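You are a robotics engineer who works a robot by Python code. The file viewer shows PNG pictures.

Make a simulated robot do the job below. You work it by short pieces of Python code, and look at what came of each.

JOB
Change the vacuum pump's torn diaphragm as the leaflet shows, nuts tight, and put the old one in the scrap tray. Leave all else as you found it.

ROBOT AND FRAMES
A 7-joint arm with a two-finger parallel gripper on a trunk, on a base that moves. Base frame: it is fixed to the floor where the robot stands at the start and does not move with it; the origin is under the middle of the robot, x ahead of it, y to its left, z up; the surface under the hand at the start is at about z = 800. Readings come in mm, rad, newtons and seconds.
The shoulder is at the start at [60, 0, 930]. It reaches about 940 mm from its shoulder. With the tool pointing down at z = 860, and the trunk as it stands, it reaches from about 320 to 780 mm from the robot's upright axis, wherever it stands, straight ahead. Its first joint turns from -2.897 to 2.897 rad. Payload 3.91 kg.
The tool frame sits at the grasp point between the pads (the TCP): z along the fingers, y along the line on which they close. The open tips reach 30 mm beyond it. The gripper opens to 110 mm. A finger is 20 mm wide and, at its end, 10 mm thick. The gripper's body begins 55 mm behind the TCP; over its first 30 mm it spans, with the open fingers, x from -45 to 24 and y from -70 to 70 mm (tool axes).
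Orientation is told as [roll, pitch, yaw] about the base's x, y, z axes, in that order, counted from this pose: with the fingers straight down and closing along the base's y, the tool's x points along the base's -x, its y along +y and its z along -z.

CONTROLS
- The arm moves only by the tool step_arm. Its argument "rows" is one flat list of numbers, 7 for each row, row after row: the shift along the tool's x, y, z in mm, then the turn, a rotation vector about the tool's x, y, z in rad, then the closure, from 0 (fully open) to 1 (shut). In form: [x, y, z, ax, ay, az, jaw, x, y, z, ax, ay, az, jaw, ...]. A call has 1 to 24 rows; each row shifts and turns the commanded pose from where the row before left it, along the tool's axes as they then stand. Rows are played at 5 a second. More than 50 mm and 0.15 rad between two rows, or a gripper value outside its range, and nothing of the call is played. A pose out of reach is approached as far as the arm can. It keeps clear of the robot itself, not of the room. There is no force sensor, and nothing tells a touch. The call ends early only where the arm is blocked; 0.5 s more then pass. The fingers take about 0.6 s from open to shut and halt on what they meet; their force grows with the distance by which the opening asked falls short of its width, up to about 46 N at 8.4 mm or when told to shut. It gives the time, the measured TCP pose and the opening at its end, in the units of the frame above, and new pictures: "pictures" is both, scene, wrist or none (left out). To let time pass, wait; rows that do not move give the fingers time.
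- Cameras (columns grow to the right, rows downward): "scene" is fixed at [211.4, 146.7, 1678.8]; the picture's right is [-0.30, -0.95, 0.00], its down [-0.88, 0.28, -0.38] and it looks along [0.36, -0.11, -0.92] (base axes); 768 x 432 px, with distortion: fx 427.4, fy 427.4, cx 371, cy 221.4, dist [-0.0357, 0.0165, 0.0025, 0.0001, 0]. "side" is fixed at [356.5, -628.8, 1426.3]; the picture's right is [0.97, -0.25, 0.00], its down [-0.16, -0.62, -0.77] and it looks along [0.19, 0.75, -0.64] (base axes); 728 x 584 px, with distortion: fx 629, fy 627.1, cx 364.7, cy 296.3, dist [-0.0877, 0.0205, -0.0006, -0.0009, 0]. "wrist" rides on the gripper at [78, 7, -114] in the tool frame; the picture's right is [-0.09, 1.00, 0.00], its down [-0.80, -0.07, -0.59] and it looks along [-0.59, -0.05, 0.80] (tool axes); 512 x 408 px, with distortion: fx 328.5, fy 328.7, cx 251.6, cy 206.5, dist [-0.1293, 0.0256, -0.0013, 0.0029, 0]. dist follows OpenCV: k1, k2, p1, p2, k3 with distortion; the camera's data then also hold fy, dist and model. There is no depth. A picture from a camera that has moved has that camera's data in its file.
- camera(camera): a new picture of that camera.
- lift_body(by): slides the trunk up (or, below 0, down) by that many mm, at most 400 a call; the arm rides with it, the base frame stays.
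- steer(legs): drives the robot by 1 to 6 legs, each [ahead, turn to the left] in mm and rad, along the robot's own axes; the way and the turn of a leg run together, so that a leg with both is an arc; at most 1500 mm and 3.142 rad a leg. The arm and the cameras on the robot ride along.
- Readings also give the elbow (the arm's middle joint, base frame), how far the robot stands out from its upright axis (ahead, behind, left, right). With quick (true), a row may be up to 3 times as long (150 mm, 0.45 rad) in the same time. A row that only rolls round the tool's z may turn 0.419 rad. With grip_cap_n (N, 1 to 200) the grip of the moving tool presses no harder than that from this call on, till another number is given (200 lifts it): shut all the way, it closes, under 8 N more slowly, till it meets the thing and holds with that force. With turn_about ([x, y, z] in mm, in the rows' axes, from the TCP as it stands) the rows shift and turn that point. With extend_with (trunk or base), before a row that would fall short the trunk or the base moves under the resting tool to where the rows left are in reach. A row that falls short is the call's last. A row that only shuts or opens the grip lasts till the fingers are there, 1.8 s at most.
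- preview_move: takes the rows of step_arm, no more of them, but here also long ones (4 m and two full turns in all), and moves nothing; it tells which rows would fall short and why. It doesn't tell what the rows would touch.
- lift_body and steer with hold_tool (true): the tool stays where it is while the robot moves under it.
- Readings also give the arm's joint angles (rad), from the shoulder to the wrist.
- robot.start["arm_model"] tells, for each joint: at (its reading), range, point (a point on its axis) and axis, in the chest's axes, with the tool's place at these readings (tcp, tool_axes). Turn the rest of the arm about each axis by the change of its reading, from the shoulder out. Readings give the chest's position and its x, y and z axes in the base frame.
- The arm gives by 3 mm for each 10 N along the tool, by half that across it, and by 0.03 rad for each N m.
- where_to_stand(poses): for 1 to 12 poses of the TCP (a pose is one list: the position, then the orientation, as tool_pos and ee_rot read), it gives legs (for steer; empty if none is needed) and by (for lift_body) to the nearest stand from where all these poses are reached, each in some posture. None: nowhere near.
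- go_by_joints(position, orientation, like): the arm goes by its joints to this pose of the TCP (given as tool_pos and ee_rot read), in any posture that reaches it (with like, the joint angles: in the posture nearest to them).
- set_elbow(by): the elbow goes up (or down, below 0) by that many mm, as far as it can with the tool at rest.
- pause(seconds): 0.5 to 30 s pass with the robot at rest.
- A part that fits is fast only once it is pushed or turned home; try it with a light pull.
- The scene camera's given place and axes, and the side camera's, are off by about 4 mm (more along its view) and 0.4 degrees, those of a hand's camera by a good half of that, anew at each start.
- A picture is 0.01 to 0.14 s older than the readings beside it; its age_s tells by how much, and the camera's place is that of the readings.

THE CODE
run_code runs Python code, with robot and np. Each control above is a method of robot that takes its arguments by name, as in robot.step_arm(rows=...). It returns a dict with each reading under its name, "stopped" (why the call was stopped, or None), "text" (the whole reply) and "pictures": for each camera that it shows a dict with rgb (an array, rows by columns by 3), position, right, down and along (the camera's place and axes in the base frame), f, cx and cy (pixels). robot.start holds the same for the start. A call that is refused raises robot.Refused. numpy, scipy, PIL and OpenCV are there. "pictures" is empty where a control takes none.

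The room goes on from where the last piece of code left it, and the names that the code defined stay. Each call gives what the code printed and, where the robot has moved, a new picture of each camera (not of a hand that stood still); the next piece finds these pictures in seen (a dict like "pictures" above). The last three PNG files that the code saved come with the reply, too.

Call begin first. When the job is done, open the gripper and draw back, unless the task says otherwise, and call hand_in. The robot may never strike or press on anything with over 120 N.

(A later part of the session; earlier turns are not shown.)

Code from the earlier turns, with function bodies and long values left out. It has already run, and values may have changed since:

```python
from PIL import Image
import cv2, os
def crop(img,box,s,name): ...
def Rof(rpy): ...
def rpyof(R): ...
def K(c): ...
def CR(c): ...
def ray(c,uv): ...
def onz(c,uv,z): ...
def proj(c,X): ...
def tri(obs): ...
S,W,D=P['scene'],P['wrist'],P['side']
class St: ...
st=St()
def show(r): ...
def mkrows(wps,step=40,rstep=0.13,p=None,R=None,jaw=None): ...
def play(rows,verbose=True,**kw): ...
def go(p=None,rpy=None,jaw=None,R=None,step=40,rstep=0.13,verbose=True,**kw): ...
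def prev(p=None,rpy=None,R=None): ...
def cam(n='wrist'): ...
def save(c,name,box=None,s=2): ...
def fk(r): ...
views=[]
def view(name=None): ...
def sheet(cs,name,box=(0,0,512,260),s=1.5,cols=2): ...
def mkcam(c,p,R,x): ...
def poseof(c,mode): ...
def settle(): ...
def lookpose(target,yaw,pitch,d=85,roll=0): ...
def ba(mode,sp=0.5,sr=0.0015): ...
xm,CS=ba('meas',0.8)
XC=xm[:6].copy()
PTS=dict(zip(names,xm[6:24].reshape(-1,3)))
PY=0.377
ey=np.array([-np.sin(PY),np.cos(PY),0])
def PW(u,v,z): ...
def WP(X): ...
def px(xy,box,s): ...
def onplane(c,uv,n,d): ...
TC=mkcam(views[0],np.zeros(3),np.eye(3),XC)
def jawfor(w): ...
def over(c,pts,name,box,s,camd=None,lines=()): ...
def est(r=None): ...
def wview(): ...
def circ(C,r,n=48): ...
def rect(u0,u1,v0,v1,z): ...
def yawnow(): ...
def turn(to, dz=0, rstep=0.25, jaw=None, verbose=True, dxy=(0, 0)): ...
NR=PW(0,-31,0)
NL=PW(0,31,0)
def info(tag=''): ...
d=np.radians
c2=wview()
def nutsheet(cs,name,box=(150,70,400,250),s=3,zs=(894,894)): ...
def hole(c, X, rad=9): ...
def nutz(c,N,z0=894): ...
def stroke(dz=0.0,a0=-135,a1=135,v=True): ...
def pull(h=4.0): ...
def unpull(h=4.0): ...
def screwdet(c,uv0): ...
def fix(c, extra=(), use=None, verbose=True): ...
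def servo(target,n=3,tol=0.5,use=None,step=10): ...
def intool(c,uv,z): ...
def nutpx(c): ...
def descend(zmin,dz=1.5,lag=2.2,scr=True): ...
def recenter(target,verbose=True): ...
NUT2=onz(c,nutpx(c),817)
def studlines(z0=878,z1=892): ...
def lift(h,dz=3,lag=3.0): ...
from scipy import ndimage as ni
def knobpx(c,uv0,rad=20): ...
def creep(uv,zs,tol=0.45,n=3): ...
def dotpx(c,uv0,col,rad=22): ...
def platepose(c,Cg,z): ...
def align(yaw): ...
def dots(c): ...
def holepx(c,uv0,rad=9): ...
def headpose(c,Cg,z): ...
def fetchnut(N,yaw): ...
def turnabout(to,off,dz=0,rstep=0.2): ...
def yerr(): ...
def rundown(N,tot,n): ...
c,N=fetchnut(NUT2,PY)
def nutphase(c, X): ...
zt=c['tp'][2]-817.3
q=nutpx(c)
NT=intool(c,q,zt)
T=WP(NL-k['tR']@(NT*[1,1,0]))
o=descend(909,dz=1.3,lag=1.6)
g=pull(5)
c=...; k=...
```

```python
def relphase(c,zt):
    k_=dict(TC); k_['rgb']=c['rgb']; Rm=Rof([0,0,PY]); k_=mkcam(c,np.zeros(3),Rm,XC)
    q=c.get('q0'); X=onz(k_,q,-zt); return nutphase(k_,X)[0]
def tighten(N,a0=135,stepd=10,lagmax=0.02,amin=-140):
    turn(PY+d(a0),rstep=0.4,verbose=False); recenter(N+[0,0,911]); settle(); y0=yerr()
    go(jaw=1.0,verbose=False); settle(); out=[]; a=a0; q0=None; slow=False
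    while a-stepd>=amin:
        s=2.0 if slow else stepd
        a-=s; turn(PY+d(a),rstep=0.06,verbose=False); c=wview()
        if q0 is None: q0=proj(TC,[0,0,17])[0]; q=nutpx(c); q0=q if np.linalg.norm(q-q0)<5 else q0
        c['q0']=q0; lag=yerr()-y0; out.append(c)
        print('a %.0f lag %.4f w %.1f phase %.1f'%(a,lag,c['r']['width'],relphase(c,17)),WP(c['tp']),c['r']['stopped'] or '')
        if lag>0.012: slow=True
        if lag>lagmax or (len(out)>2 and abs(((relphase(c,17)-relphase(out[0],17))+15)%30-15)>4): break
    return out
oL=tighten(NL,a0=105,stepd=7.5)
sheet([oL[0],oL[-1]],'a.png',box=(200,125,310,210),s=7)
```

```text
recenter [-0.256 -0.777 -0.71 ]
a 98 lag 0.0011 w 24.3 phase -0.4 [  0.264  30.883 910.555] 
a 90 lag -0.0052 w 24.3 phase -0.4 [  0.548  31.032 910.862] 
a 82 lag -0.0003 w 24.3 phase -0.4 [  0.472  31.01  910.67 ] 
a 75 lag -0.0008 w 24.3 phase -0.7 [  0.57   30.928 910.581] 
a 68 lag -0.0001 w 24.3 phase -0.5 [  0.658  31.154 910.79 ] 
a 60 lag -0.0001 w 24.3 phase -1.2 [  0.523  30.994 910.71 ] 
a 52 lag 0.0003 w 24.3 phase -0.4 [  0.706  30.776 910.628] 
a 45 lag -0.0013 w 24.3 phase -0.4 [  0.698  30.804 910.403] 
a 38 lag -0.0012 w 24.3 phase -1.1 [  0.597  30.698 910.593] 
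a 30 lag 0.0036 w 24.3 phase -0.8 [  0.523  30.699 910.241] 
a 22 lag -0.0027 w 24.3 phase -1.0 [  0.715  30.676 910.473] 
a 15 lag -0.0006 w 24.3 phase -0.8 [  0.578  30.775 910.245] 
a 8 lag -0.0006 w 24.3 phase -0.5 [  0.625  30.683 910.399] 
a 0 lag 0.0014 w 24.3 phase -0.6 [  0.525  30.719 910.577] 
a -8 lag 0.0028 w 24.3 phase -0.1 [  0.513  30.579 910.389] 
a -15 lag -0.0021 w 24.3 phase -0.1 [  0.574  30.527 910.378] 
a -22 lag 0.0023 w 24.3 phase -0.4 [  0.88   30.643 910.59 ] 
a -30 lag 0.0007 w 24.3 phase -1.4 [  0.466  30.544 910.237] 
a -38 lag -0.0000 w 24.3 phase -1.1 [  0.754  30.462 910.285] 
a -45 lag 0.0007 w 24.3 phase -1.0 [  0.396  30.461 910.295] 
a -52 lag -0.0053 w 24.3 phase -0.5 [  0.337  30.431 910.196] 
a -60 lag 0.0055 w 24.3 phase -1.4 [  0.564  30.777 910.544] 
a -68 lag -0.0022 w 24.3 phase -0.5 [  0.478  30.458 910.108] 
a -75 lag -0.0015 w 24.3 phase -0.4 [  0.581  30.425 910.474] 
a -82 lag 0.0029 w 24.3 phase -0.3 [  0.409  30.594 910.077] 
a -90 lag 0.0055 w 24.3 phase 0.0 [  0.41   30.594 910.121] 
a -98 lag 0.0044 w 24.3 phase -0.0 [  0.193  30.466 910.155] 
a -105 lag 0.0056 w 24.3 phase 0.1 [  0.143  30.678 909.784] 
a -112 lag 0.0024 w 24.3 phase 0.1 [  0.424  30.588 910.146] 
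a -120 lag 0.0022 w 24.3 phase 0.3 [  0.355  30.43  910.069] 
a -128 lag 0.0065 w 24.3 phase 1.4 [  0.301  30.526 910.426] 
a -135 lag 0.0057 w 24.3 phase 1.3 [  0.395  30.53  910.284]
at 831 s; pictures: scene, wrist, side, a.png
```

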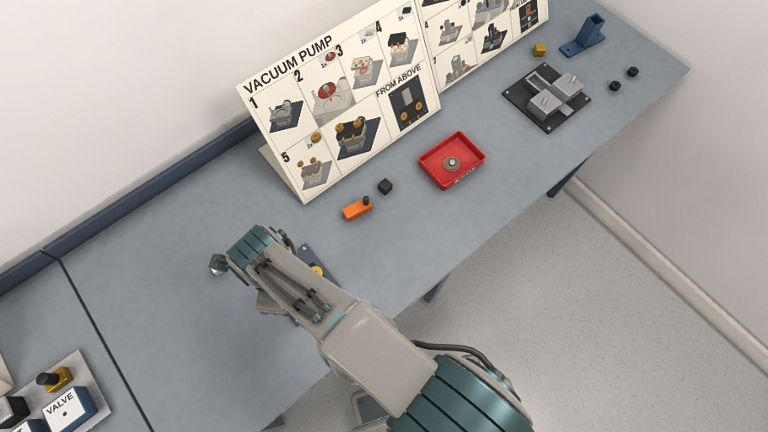

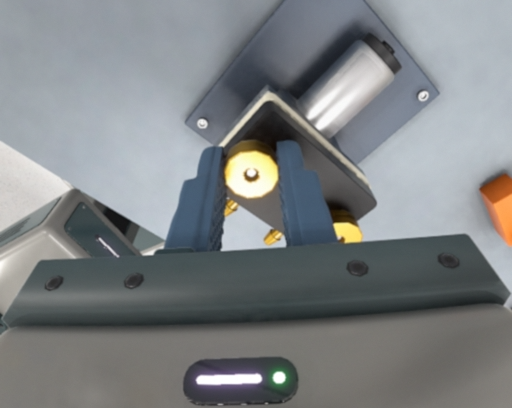

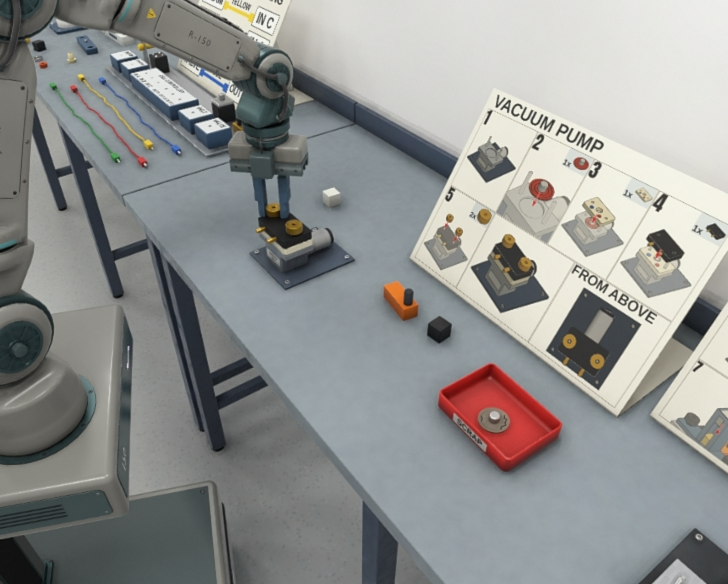

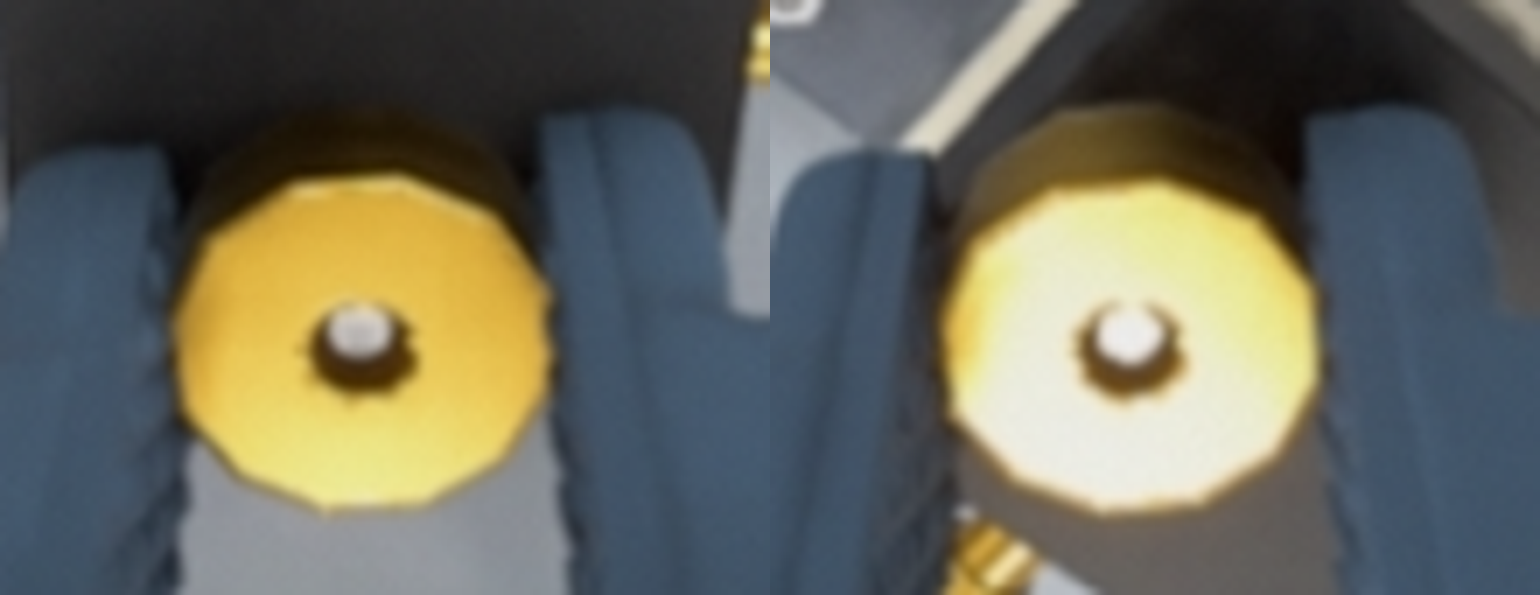

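```python
go(jaw=jawfor(42),verbose=False)
oL2=tighten(NL,a0=45,stepd=5,lagmax=0.022,amin=-75)
sheet([oL2[0],oL2[-1]],'a.png',box=(200,125,310,210),s=7)
```

```text
recenter [-0.324  0.455  1.124]
a 40 lag 0.0047 w 24.5 phase 2.1 [ -0.466  31.088 911.292] 
a 35 lag 0.0048 w 24.5 phase 1.8 [ -0.522  31.155 911.239] 
a 30 lag 0.0072 w 24.5 phase 2.1 [ -0.589  31.219 911.344] 
a 25 lag 0.0068 w 24.5 phase 3.0 [ -0.856  31.005 911.258] 
a 20 lag 0.0065 w 24.5 phase 2.4 [ -0.652  31.311 911.417] 
a 15 lag 0.0054 w 24.5 phase 2.6 [ -0.252  31.043 911.518] 
a 10 lag 0.0099 w 24.2 phase 3.2 [ -0.586  31.254 911.48 ] 
a 5 lag 0.0111 w 24.2 phase 3.0 [ -0.589  30.896 911.256] 
a 0 lag 0.0055 w 24.2 phase 3.2 [ -0.647  31.409 911.33 ] 
a -5 lag 0.0101 w 24.2 phase 3.9 [ -0.74   31.158 911.288] 
a -10 lag 0.0062 w 24.2 phase 3.8 [ -0.676  31.26  911.282] 
a -15 lag 0.0094 w 24.2 phase 4.5 [  0.554  30.567 911.3  ] 
a -20 lag 0.0086 w 24.3 phase 5.2 [  0.368  30.648 911.004] 
a -25 lag 0.0096 w 24.5 phase 9.6 [  0.172  30.652 911.143]
at 854 s; pictures: scene, wrist, side, a.png
```

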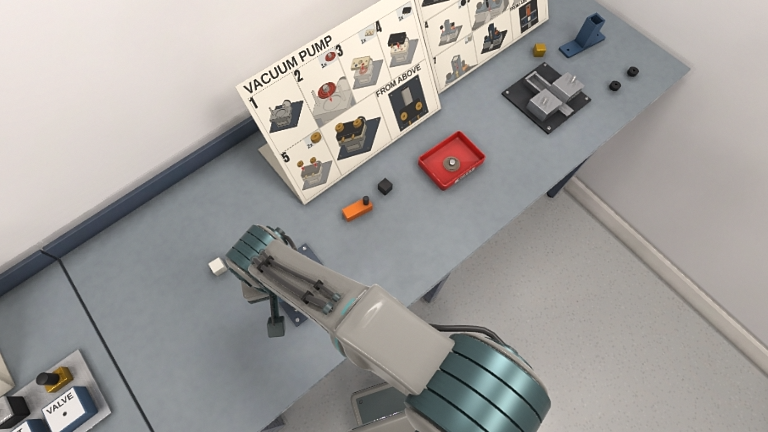

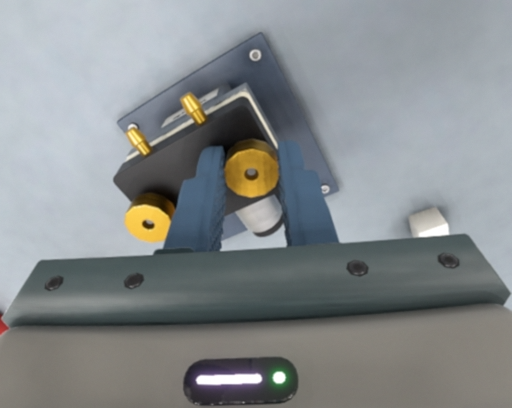

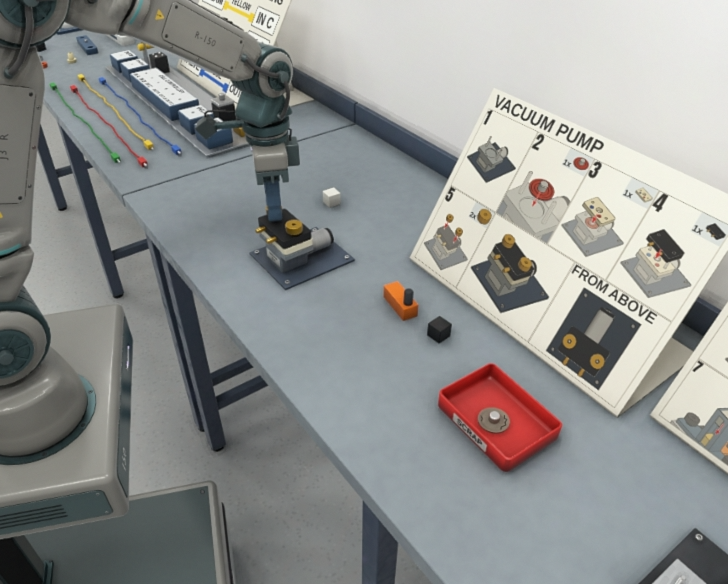

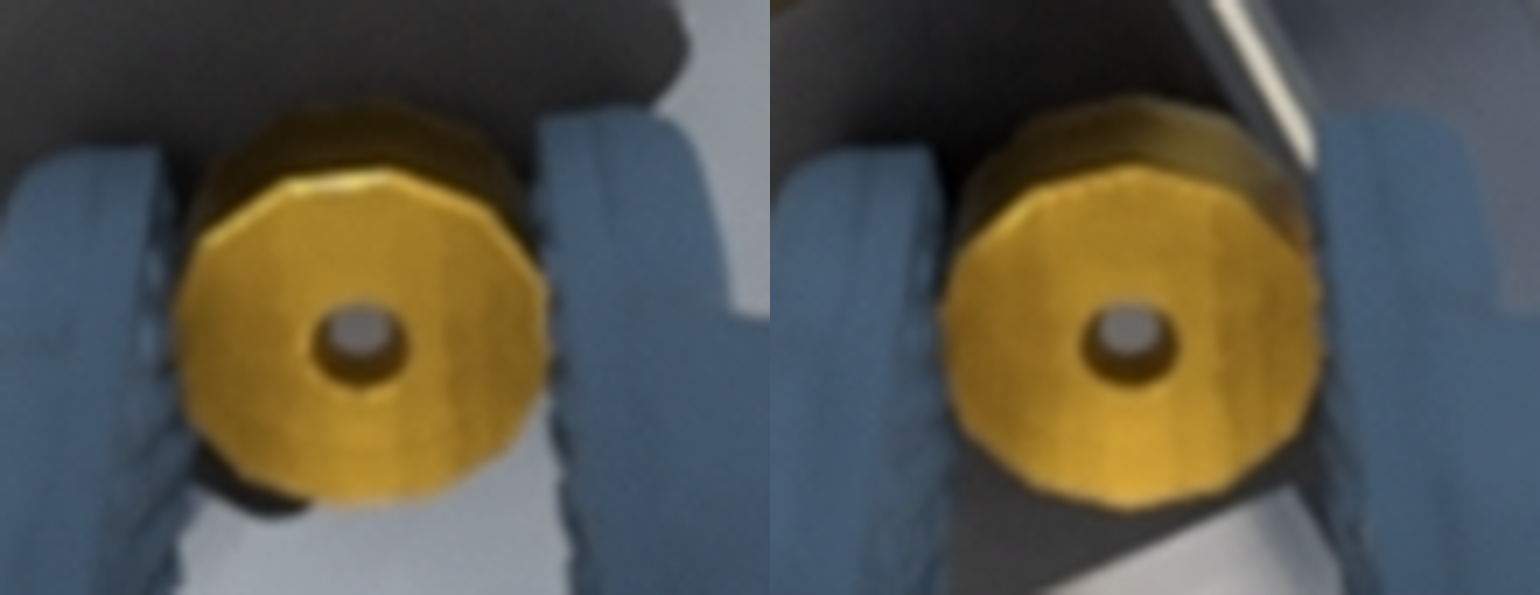

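```python
y0=None; a=-25
def wphase(c,N): 
    k=fix(c,verbose=False); q=hole(k,N+[0,0,894]); q=q if np.linalg.norm(q-proj(k,N+[0,0,894])[0])<4 else proj(k,N+[0,0,894])[0]
    return nutphase(k,onz(k,q,894))[0]
print('world phase',[round(wphase(x,NL),1) for x in oL2[-5:]])
for i in range(6):
    a-=4; turn(PY+d(a),rstep=0.06,verbose=False); c=wview(); print('a',a,'yawerr %.4f'%yerr(),'w',c['r']['width'],'world phase %.1f'%wphase(c,NL),WP(c['tp']))
```

```text
world phase [np.float64(-0.3), np.float64(-5.5), np.float64(-9.6), np.float64(-13.8), np.float64(-14.3)]
a -29 yawerr 0.0106 w 24.6 world phase -15.0 [  0.521  30.503 911.54 ]
a -33 yawerr 0.0144 w 24.8 world phase 14.0 [  0.684  30.485 911.282]
a -37 yawerr 0.0151 w 24.8 world phase 12.8 [  0.702  30.247 911.182]
a -41 yawerr 0.0070 w 24.3 world phase 11.7 [  0.819  30.185 911.289]
a -45 yawerr 0.0098 w 24.2 world phase 11.6 [  0.43   30.055 911.336]
a -49 yawerr 0.0101 w 24.2 world phase 12.3 [  0.211  30.723 911.439]
at 861 s; pictures: scene, wrist, side
```

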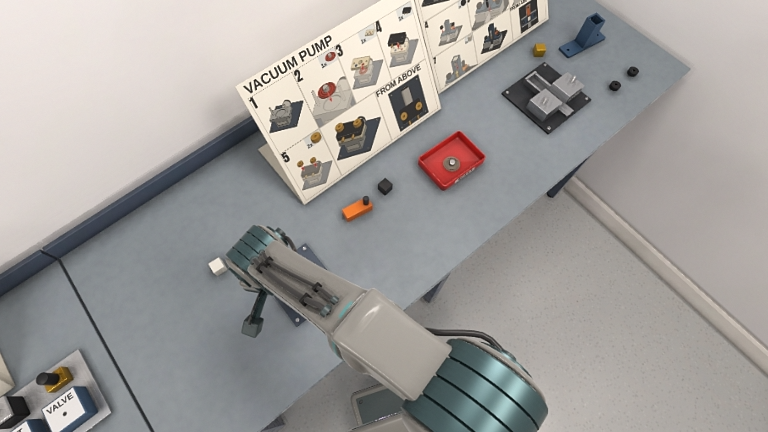

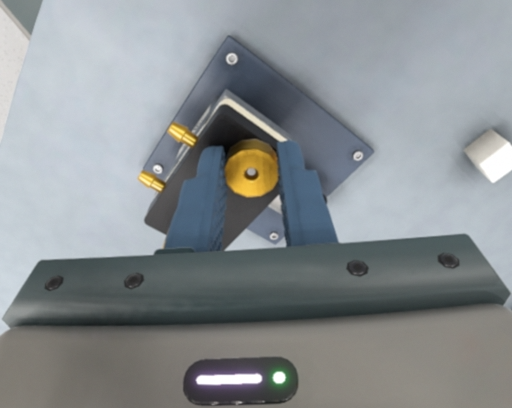

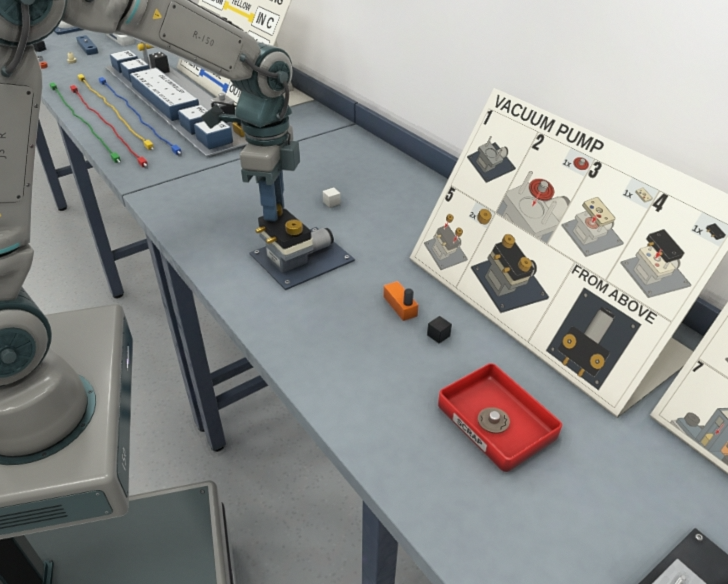

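```python
go(jaw=jawfor(42),verbose=False); c=wview(); k=fix(c); st.p=k['tp'].copy(); print('left, released: phase',wphase(c,NL))
go(st.p+[0,0,28],step=8,verbose=False); go(NR+[0,0,939],step=15,verbose=False); turn(PY+d(132),rstep=0.4,verbose=False); settle()
go(NR+[0,0,936],R=align(PY+d(132)),verbose=False); k=servo(NR+[0,0,934],n=2)
go(NR+[0,0,913],step=8,verbose=False); k=servo(NR+[0,0,911],n=2)
go(jaw=1.0,verbose=False); settle(); info('shut')
for a in (72,12,-48):
    turn(PY+d(a),dz=-0.15,rstep=0.15,verbose=False); settle(); info('a %d'%a)
go(jaw=jawfor(42),verbose=False)
oR=tighten(NR,a0=72,stepd=6,lagmax=0.022,amin=-100)
print('world phase',[round(wphase(x,NR),1) for x in oR[-6:]])
```

```text
fix n 3 shift [ 0.08  -0.159 -0.113] rot [-0.307  0.074  0.114] res 0.11016165229756325 tool [  0.356  31.476 909.982]
left, released: phase 12.637889399682319
  servo err [-0.199 -0.67  -3.204]
  servo err [-0.386 -0.744 -0.288]
  servo err [ 0.769  1.9   -1.438]
  servo err [ 0.342 -0.566  0.025]
shut t 873.3 est [ -0.466 -31.137 911.498] cmd [ -0.342 -30.434 910.975] rp [ 0.006 -0.004] yawerr 0.0033 w 24.2 
a 72 t 875.6 est [  0.324 -30.454 911.676] cmd [ -0.342 -30.434 910.825] rp [ 0.004 -0.004] yawerr -0.0022 w 24.2 
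a 12 t 878.3 est [  0.627 -30.794 911.448] cmd [ -0.342 -30.434 910.675] rp [0.005 0.001] yawerr -0.0006 w 24.2 
a -48 t 880.8 est [  0.409 -30.666 911.319] cmd [ -0.342 -30.434 910.525] rp [0.002 0.003] yawerr 0.0024 w 24.2 
   recenter [ 0.792 -0.561 -1.086]
a 66 lag 0.0077 w 24.2 phase 0.6 [  0.201 -31.081 910.97 ] 
a 60 lag 0.0042 w 24.2 phase 1.4 [ -0.198 -30.679 910.673] 
a 54 lag 0.0047 w 24.2 phase 1.4 [  0.062 -31.053 910.846] 
a 48 lag 0.0054 w 24.2 phase 1.6 [ -0.272 -30.914 910.769] 
a 42 lag 0.0076 w 24.2 phase 1.0 [ -0.03  -30.686 910.508] 
a 36 lag 0.0076 w 24.2 phase 1.1 [ -0.011 -30.81  910.833] 
a 30 lag 0.0074 w 24.2 phase 1.2 [  0.062 -30.465 910.597] 
a 24 lag 0.0087 w 24.2 phase 1.3 [  0.183 -31.064 910.875] 
a 18 lag 0.0107 w 24.2 phase 0.3 [  0.065 -30.6   910.83 ] 
a 12 lag 0.0069 w 24.2 phase 0.5 [  0.025 -30.631 910.866] 
a 6 lag 0.0109 w 24.2 phase 0.2 [ -0.119 -30.781 910.606] 
a 0 lag 0.0075 w 24.2 phase 1.5 [  0.129 -30.644 910.545] 
a -6 lag 0.0100 w 24.2 phase 1.1 [  0.08  -30.663 910.514] 
a -12 lag 0.0104 w 24.2 phase 1.2 [  0.003 -30.71  910.636] 
a -18 lag 0.0095 w 24.2 phase 2.4 [  0.092 -30.469 910.626] 
a -24 lag 0.0130 w 24.2 phase 2.0 [ -0.103 -30.337 910.582] 
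a -26 lag 0.0106 w 24.2 phase 2.4 [  0.161 -30.62  910.535] 
a -28 lag 0.0098 w 24.2 phase 2.3 [ -0.183 -30.596 910.573] 
a -30 lag 0.0110 w 24.2 phase 2.3 [  0.013 -30.423 910.543] 
a -32 lag 0.0094 w 24.2 phase 2.6 [ -0.086 -30.633 910.614] 
a -34 lag 0.0133 w 24.2 phase 3.1 [ -0.114 -30.449 910.592] 
a -36 lag 0.0060 w 24.2 phase 3.5 [ -0.052 -30.65  910.617] 
a -38 lag 0.0104 w 24.4 phase 4.4 [  0.246 -30.436 910.472] 
a -40 lag 0.0130 w 24.4 phase 4.2 [  0.075 -30.608 910.481] 
a -42 lag 0.0083 w 24.4 phase 4.7 [  0.178 -30.793 910.414] 
world phase [np.float64(1.2), np.float64(-0.2), np.float64(-2.0), np.float64(-2.9), np.float64(-4.9), np.float64(-6.3)]
at 914 s; pictures: scene, wrist, side
```

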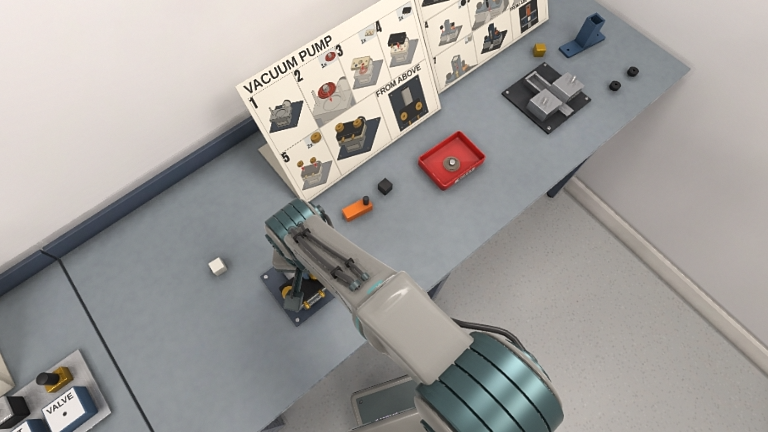

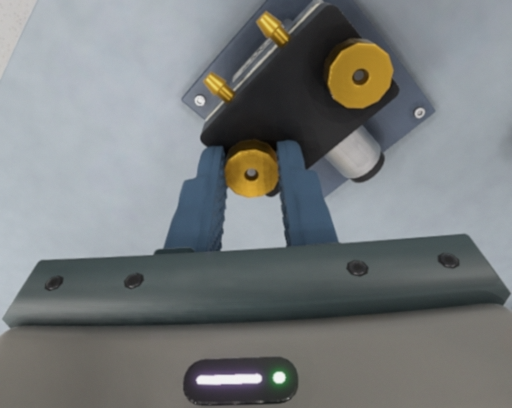

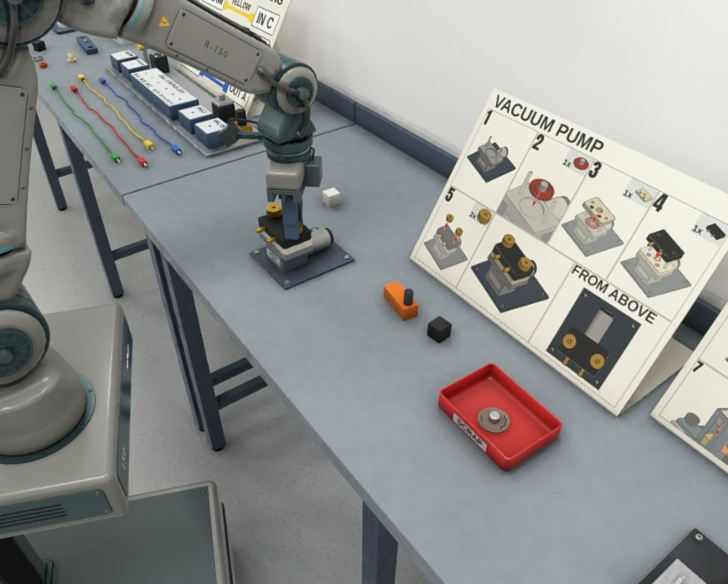

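```python
a=-42
for i in range(14):
    a-=4; turn(PY+d(a),rstep=0.06,verbose=False); c=wview(); print('a',a,'yawerr %.4f'%yerr(),'w',c['r']['width'],'world phase %.1f'%wphase(c,NR),WP(c['tp']))
```

```text
a -46 yawerr 0.0103 w 24.4 world phase -10.3 [  0.226 -30.525 910.401]
a -50 yawerr 0.0083 w 24.4 world phase -14.4 [  0.167 -30.789 910.475]
a -54 yawerr 0.0102 w 24.4 world phase 12.9 [  0.308 -30.812 910.537]
a -58 yawerr 0.0134 w 24.4 world phase 9.5 [  0.085 -30.3   910.592]
a -62 yawerr 0.0126 w 24.4 world phase 5.9 [  0.272 -31.036 910.657]
a -66 yawerr 0.0100 w 24.5 world phase 0.1 [  0.204 -30.623 910.285]
a -70 yawerr 0.0103 w 24.5 world phase -3.6 [  0.059 -30.715 910.309]
a -74 yawerr 0.0109 w 24.4 world phase -5.2 [  0.16  -31.016 910.19 ]
a -78 yawerr 0.0067 w 24.5 world phase -5.5 [  0.545 -31.097 910.514]
a -82 yawerr 0.0103 w 25.1 world phase -6.3 [  0.086 -31.094 910.332]
a -86 yawerr 0.0117 w 24.6 world phase -7.3 [  0.175 -30.651 910.297]
a -90 yawerr 0.0031 w 24.5 world phase -8.0 [  0.046 -30.479 910.427]
a -94 yawerr 0.0043 w 24.3 world phase -7.7 [ -0.524 -30.794 910.848]
a -98 yawerr 0.0120 w 24.4 world phase -7.8 [ -0.764 -30.892 910.515]
at 930 s; pictures: scene, wrist, side
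```

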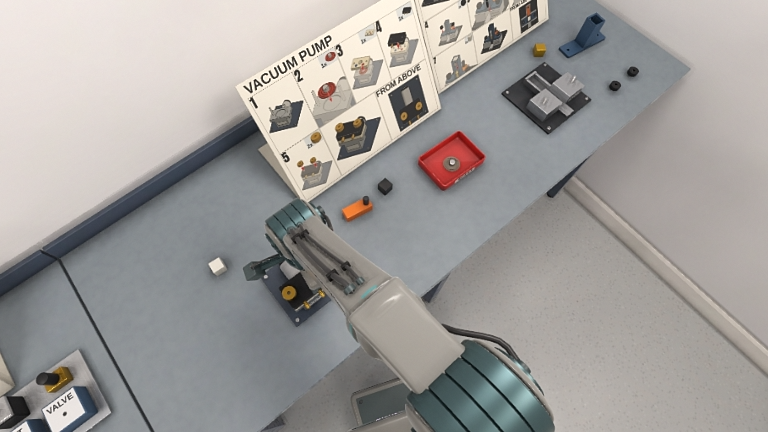

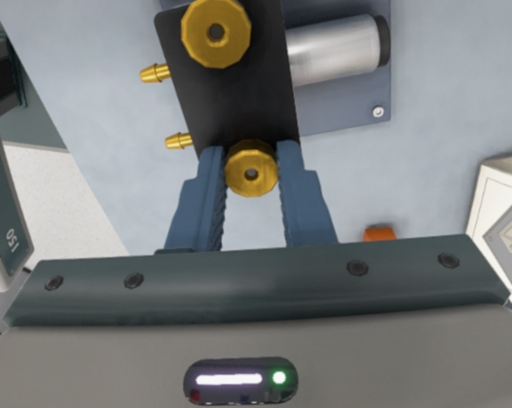

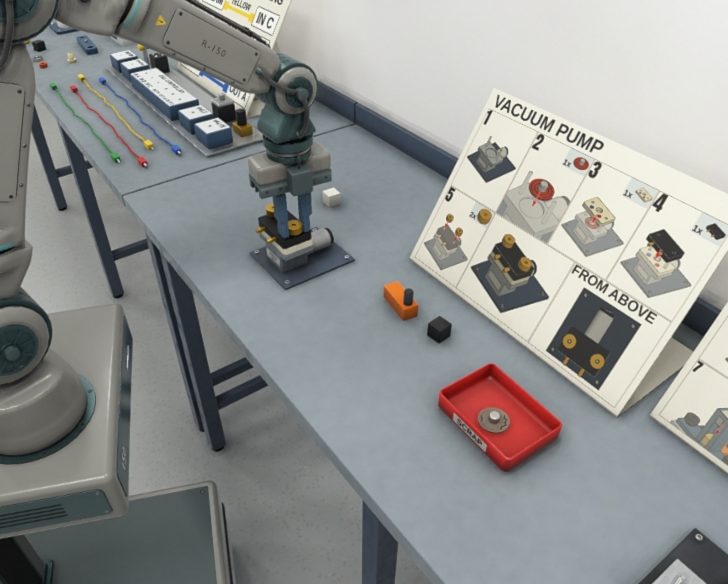

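```python
def retighten(N,span=44):
    go(jaw=jawfor(42),verbose=False); c=wview(); k=fix(c,verbose=False); st.p=k['tp'].copy()
    go(st.p+[0,0,28],step=8,verbose=False); go(N+[0,0,939],step=15,verbose=False); turn(PY+d(20),rstep=0.4,verbose=False); settle()
    go(N+[0,0,936],R=align(PY+d(20)),verbose=False); k=servo(N+[0,0,934],n=2)
    go(N+[0,0,913],step=8,verbose=False); k=servo(N+[0,0,910.5],n=2); ph=wphase(k,N); print('phase before',ph)
    a=ph+30*round((20-ph)/30); turn(PY+d(a),verbose=False); settle(); y0=yerr()
    go(jaw=1.0,verbose=False); settle()
    for i in range(span//4):
        a-=4; turn(PY+d(a),rstep=0.06,verbose=False); c=wview(); print('a %.0f'%a,'lag %.4f'%(yerr()-y0),'w',c['r']['width'],'world phase %.1f'%wphase(c,N),WP(c['tp']))
retighten(NL); retighten(NR)
go(jaw=jawfor(42),verbose=False); c=wview(); k=fix(c,verbose=False); st.p=k['tp'].copy(); print('released',wphase(c,NR))
go(st.p+[0,0,30],step=8,verbose=False); go(PW(0,0,975),step=20,verbose=False); turn(PY,verbose=False); go(jaw=0.0)
```

```text
servo err [ 0.148 -0.558 -0.905]
  servo err [-0.706  0.067 -0.239]
  servo err [ 0.755  1.637 -2.483]
  servo err [-0.129 -1.292  0.263]
phase before 12.65439524520269
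a 9 lag 0.0117 w 24.1 world phase 11.3 [  0.696  31.611 910.67 ]
a 5 lag 0.0157 w 24.3 world phase 9.1 [  0.856  31.39  910.76 ]
a 1 lag 0.0094 w 24.4 world phase 5.5 [  0.714  31.198 910.7  ]
a -3 lag 0.0155 w 24.5 world phase 5.1 [  0.281  31.471 910.747]
a -7 lag 0.0136 w 24.6 world phase 5.1 [  0.316  31.656 911.345]
a -11 lag 0.0089 w 24.7 world phase 5.7 [  0.838  30.941 911.175]
a -15 lag 0.0050 w 24.6 world phase 6.7 [  1.419  30.86  910.948]
a -19 lag 0.0056 w 24.0 world phase 7.1 [  0.049  31.015 911.344]
a -23 lag 0.0040 w 24.2 world phase 5.3 [  0.597  30.902 911.599]
a -27 lag 0.0173 w 24.2 world phase 6.7 [  0.452  30.606 911.358]
a -31 lag 0.0170 w 24.5 world phase 8.1 [  0.871  31.742 911.744]
  servo err [ 0.448 -0.264  1.99 ]
  servo err [-0.299  0.213  0.022]
  servo err [ 1.9   -0.392 -2.729]
  servo err [-0.222  1.061 -0.663]
phase before -8.185791718411718
a 18 lag 0.0145 w 24.2 world phase -7.9 [  0.284 -30.841 911.72 ]
a 14 lag 0.0086 w 24.7 world phase -8.6 [  0.85  -30.723 911.611]
a 10 lag 0.0090 w 24.5 world phase -9.8 [  0.878 -30.241 911.392]
a 6 lag 0.0060 w 24.6 world phase -10.7 [  1.019 -30.398 911.481]
a 2 lag 0.0056 w 24.9 world phase -12.6 [  1.414 -30.688 911.305]
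a -2 lag 0.0091 w 24.3 world phase -14.0 [  1.312 -30.732 911.544]
a -6 lag 0.0085 w 24.2 world phase 14.5 [  1.662 -30.294 911.429]
a -10 lag 0.0040 w 24.4 world phase 13.4 [  2.112 -30.436 911.471]
a -14 lag 0.0104 w 24.3 world phase -14.9 [  1.481 -30.39  911.677]
a -18 lag 0.0105 w 24.3 world phase -14.4 [  1.461 -30.46  912.655]
a -22 lag 0.0082 w 24.4 world phase 14.9 [  1.261 -30.961 912.4  ]
released 12.803792602030828
t 989.9 pos [444.8 213.1 975.1] rot [-0.002  0.001  0.379] w 109.9 stop None | cmd [444.971 211.965 975.   ] [0.    0.    0.377] | q [-0.475  0.185  0.035  1.831 -0.009  1.126  0.134]
at 990 s; pictures: scene, wrist, side
```

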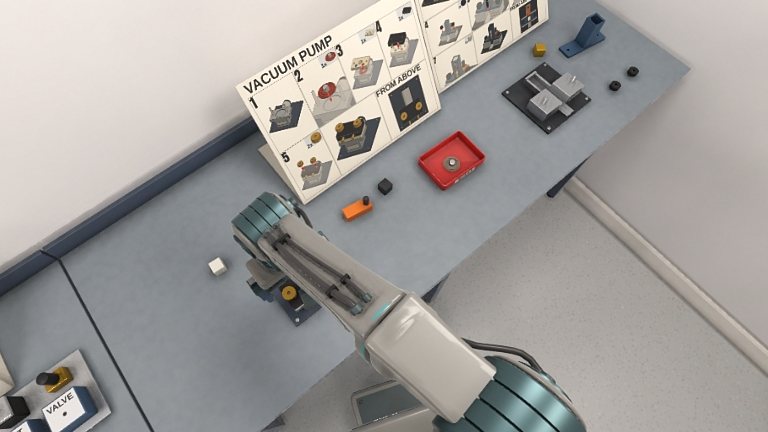

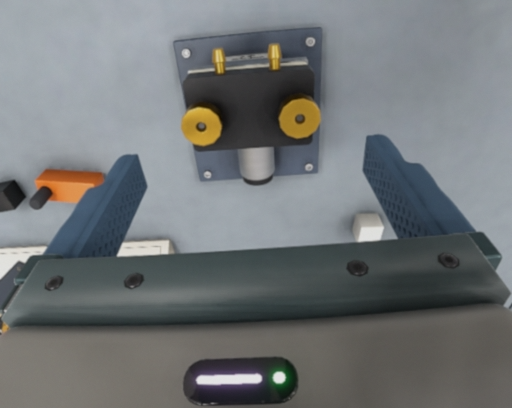

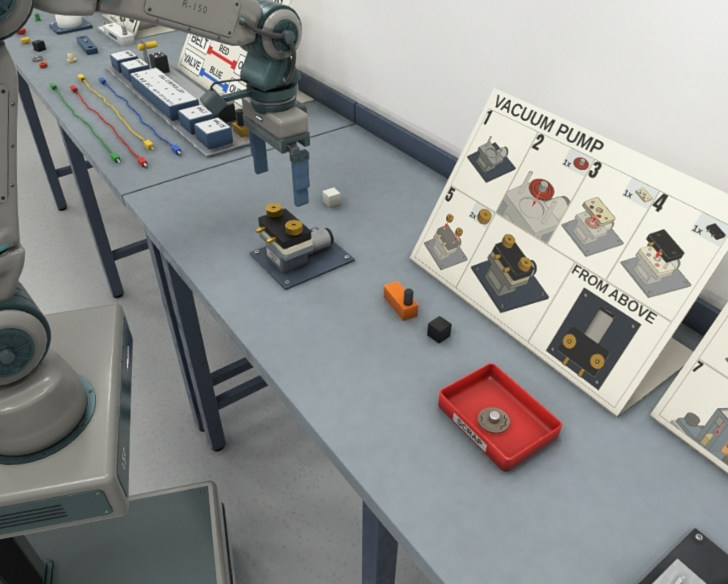

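```python
new={}
for i in (7,10,12,1):
    p,R=views[i]['cmd']; y=rpyof(R)[2]
    go(PW(0,0,985),[0,0,st.yaw],verbose=False); turn(y,rstep=0.35,verbose=False); c=wview(); st.p=c['tp'].copy(); st.R=c['tR']
    p,R=est(views[i]['r']); go(p,R=R,verbose=False); c=wview(); new[i]=fix(c)
go(PW(0,0,985),[0,0,st.yaw],verbose=False); turn(PY,rstep=0.35,verbose=False)
def topz(k,N):
    uv=hole(k,N+[0,0,894],rad=7); o_,v=ray(k,uv); t=((N-o_)[:2]@v[:2])/(v[:2]@v[:2]); return round((o_+t*v)[2],2)
old={i:fix(mkcam(views[i],*est(views[i]['r']),XC),verbose=False) for i in new}
for i in new: print(i,'old',topz(old[i],NR),topz(old[i],NL),'new',topz(new[i],NR),topz(new[i],NL))
L=[circ(NR+[0,0,894],13),circ(NL+[0,0,894],13)]
ims=[over(x,[],None,(160,40,350,190),4,lines=L) for x in (old[7],new[7],old[10],new[10])]
Image.fromarray(np.vstack([np.hstack(ims[:2]),np.hstack(ims[2:])])).save('a.png')
sheet([old[1],new[1]],'b.png',box=(175,40,335,180),s=4.8)
```

```text
fix n 2 shift [ 0.042 -0.64  -0.849] rot [-0.852 -0.119  0.833] res 0.22027979641706352 tool [-59.395  -0.558 947.176]
fix n 1 shift [-0.047  0.166  0.033] rot [ 0.045 -0.006  0.024] res 0.005716017497661596 tool [ -3.879 -60.659 948.365]
fix n 0 shift [0. 0. 0.] rot [0. 0. 0.] res None tool [  0.744  59.545 944.508]
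fix n 4 shift [-0.544 -0.903 -0.306] rot [-0.383  0.005  0.186] res 0.12276612340400561 tool [ -9.176  -2.073 964.93 ]
7 old 893.67 893.45 new 893.58 893.45
10 old 891.01 903.41 new 890.18 904.33
12 old 901.75 893.83 new 902.97 893.04
1 old 894.1 893.87 new 893.94 893.64
at 1012 s; pictures: scene, wrist, side, a.png, b.png
```

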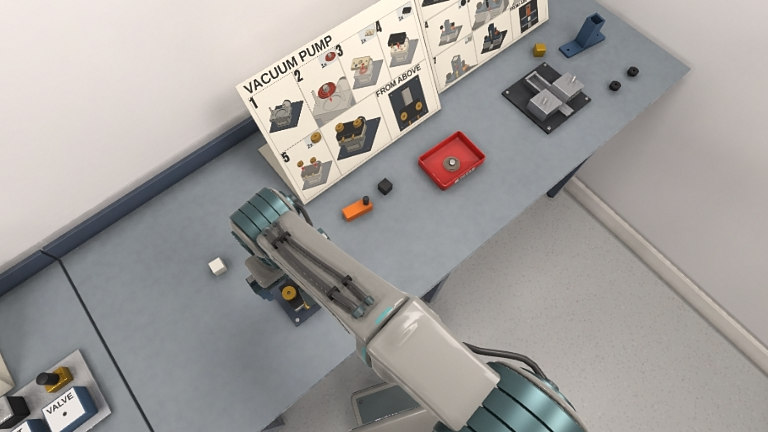

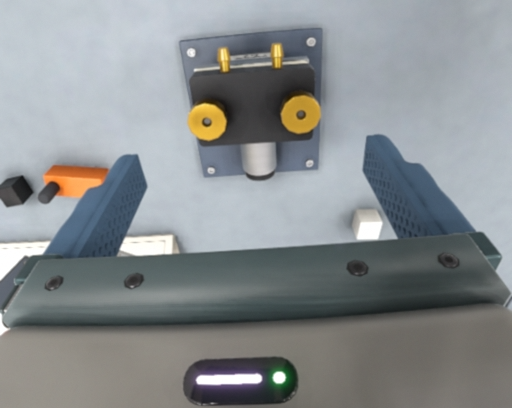

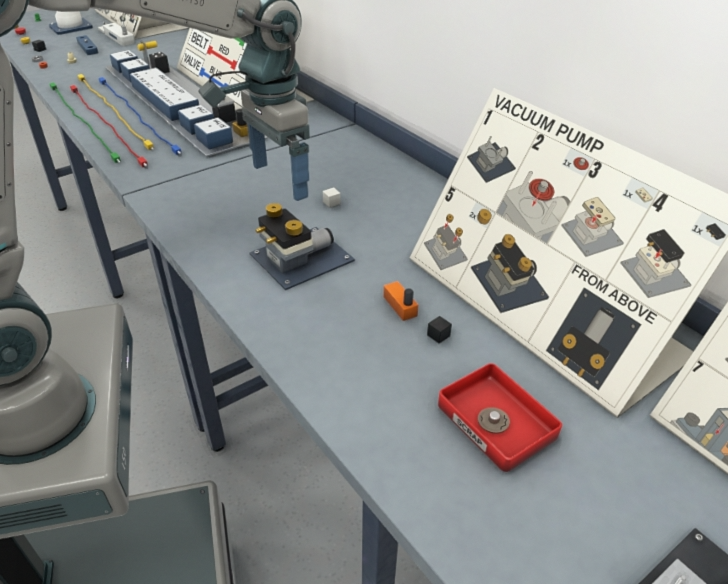

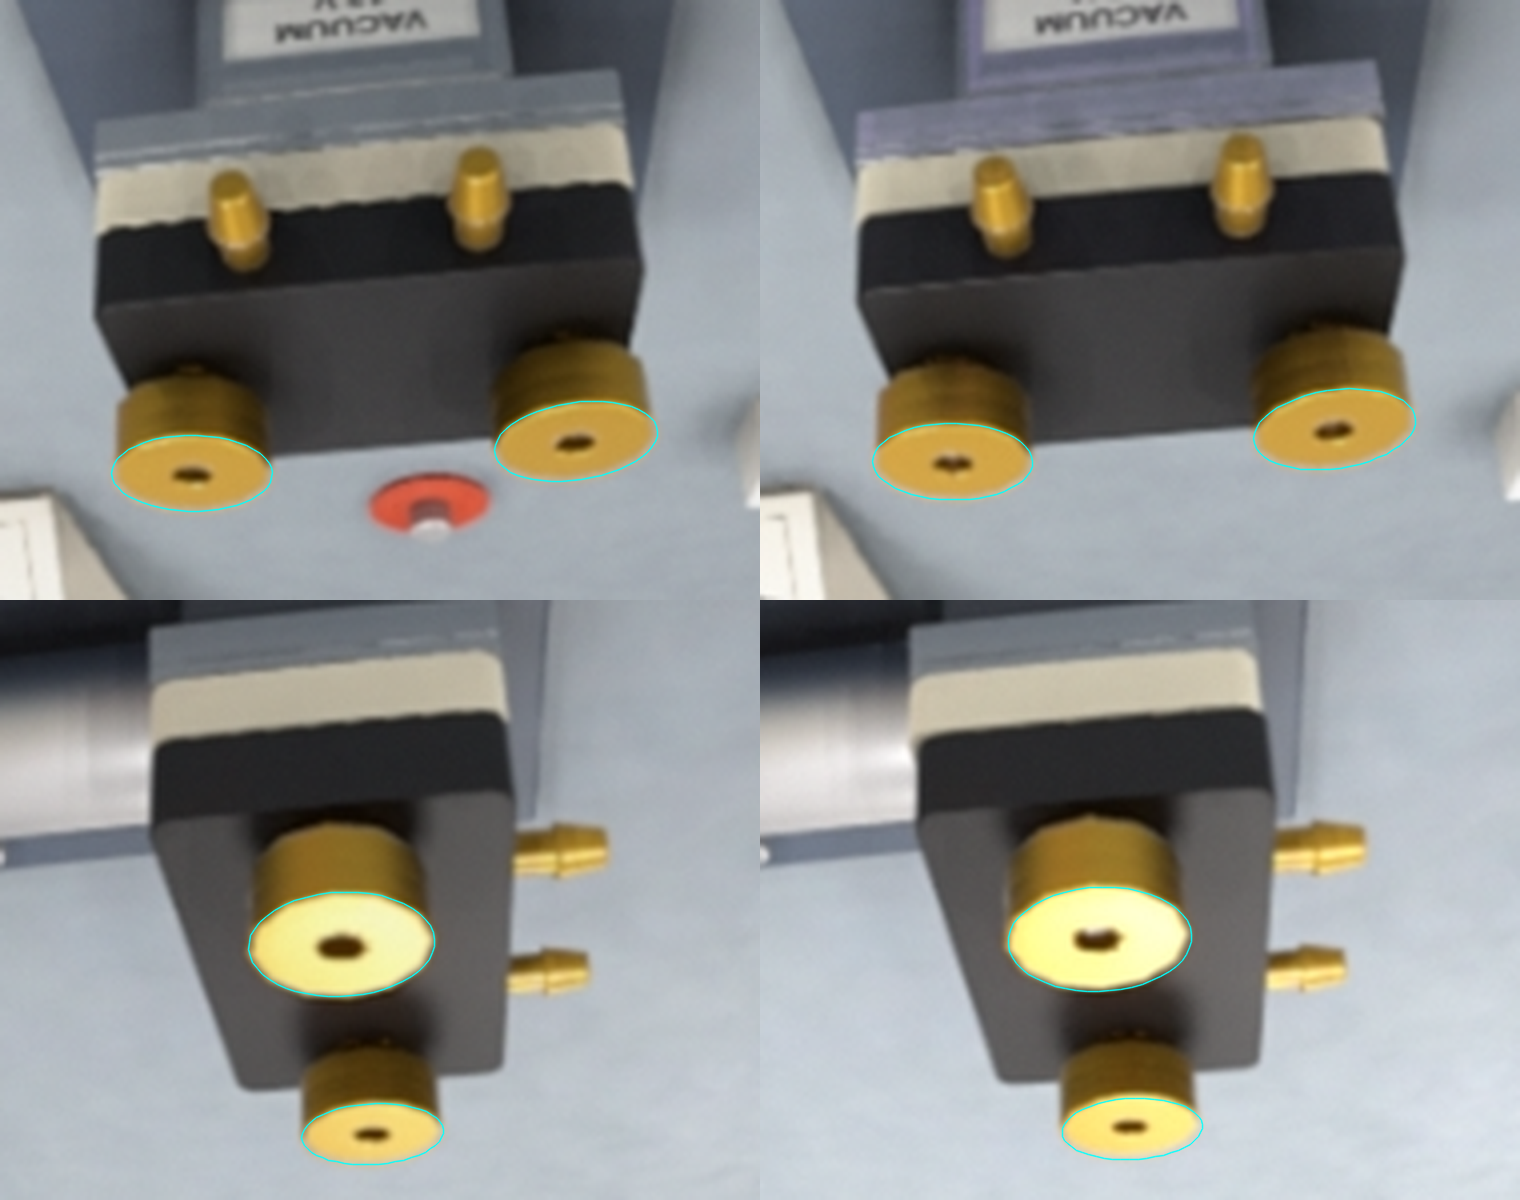

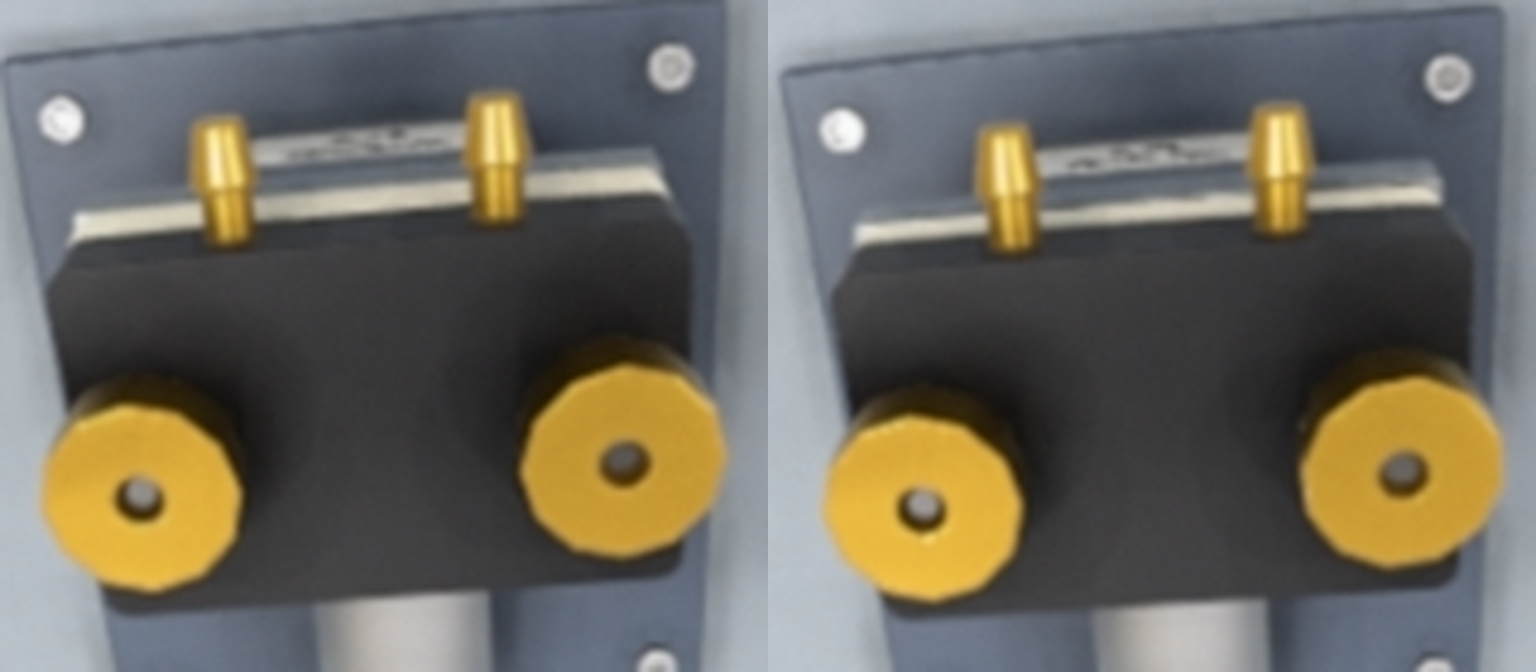

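```python
go(PW(-20,-60,1080),[0,0,PY],jaw=0.0,step=30,verbose=False); go([447,-10,1080],[0,0,0],step=30); settle()
s1=cam('scene'); d1=cam('side')
Image.fromarray(np.vstack([S['rgb'],s1['rgb']])).resize((1152,1296),Image.LANCZOS).save('a.png')
sheet([D,d1],'b.png',box=(220,160,620,490),s=1.9)
```

```text
t 1014.4 pos [ 444.   -13.8 1080.9] rot [-0.002  0.005  0.   ] w 109.9 stop None | cmd [ 447.  -10. 1080.] [0. 0. 0.] | q [-0.227 -0.009 -0.26   1.758 -0.003  1.398 -0.031]
at 1015 s; pictures: scene, wrist, side, a.png, b.png
```

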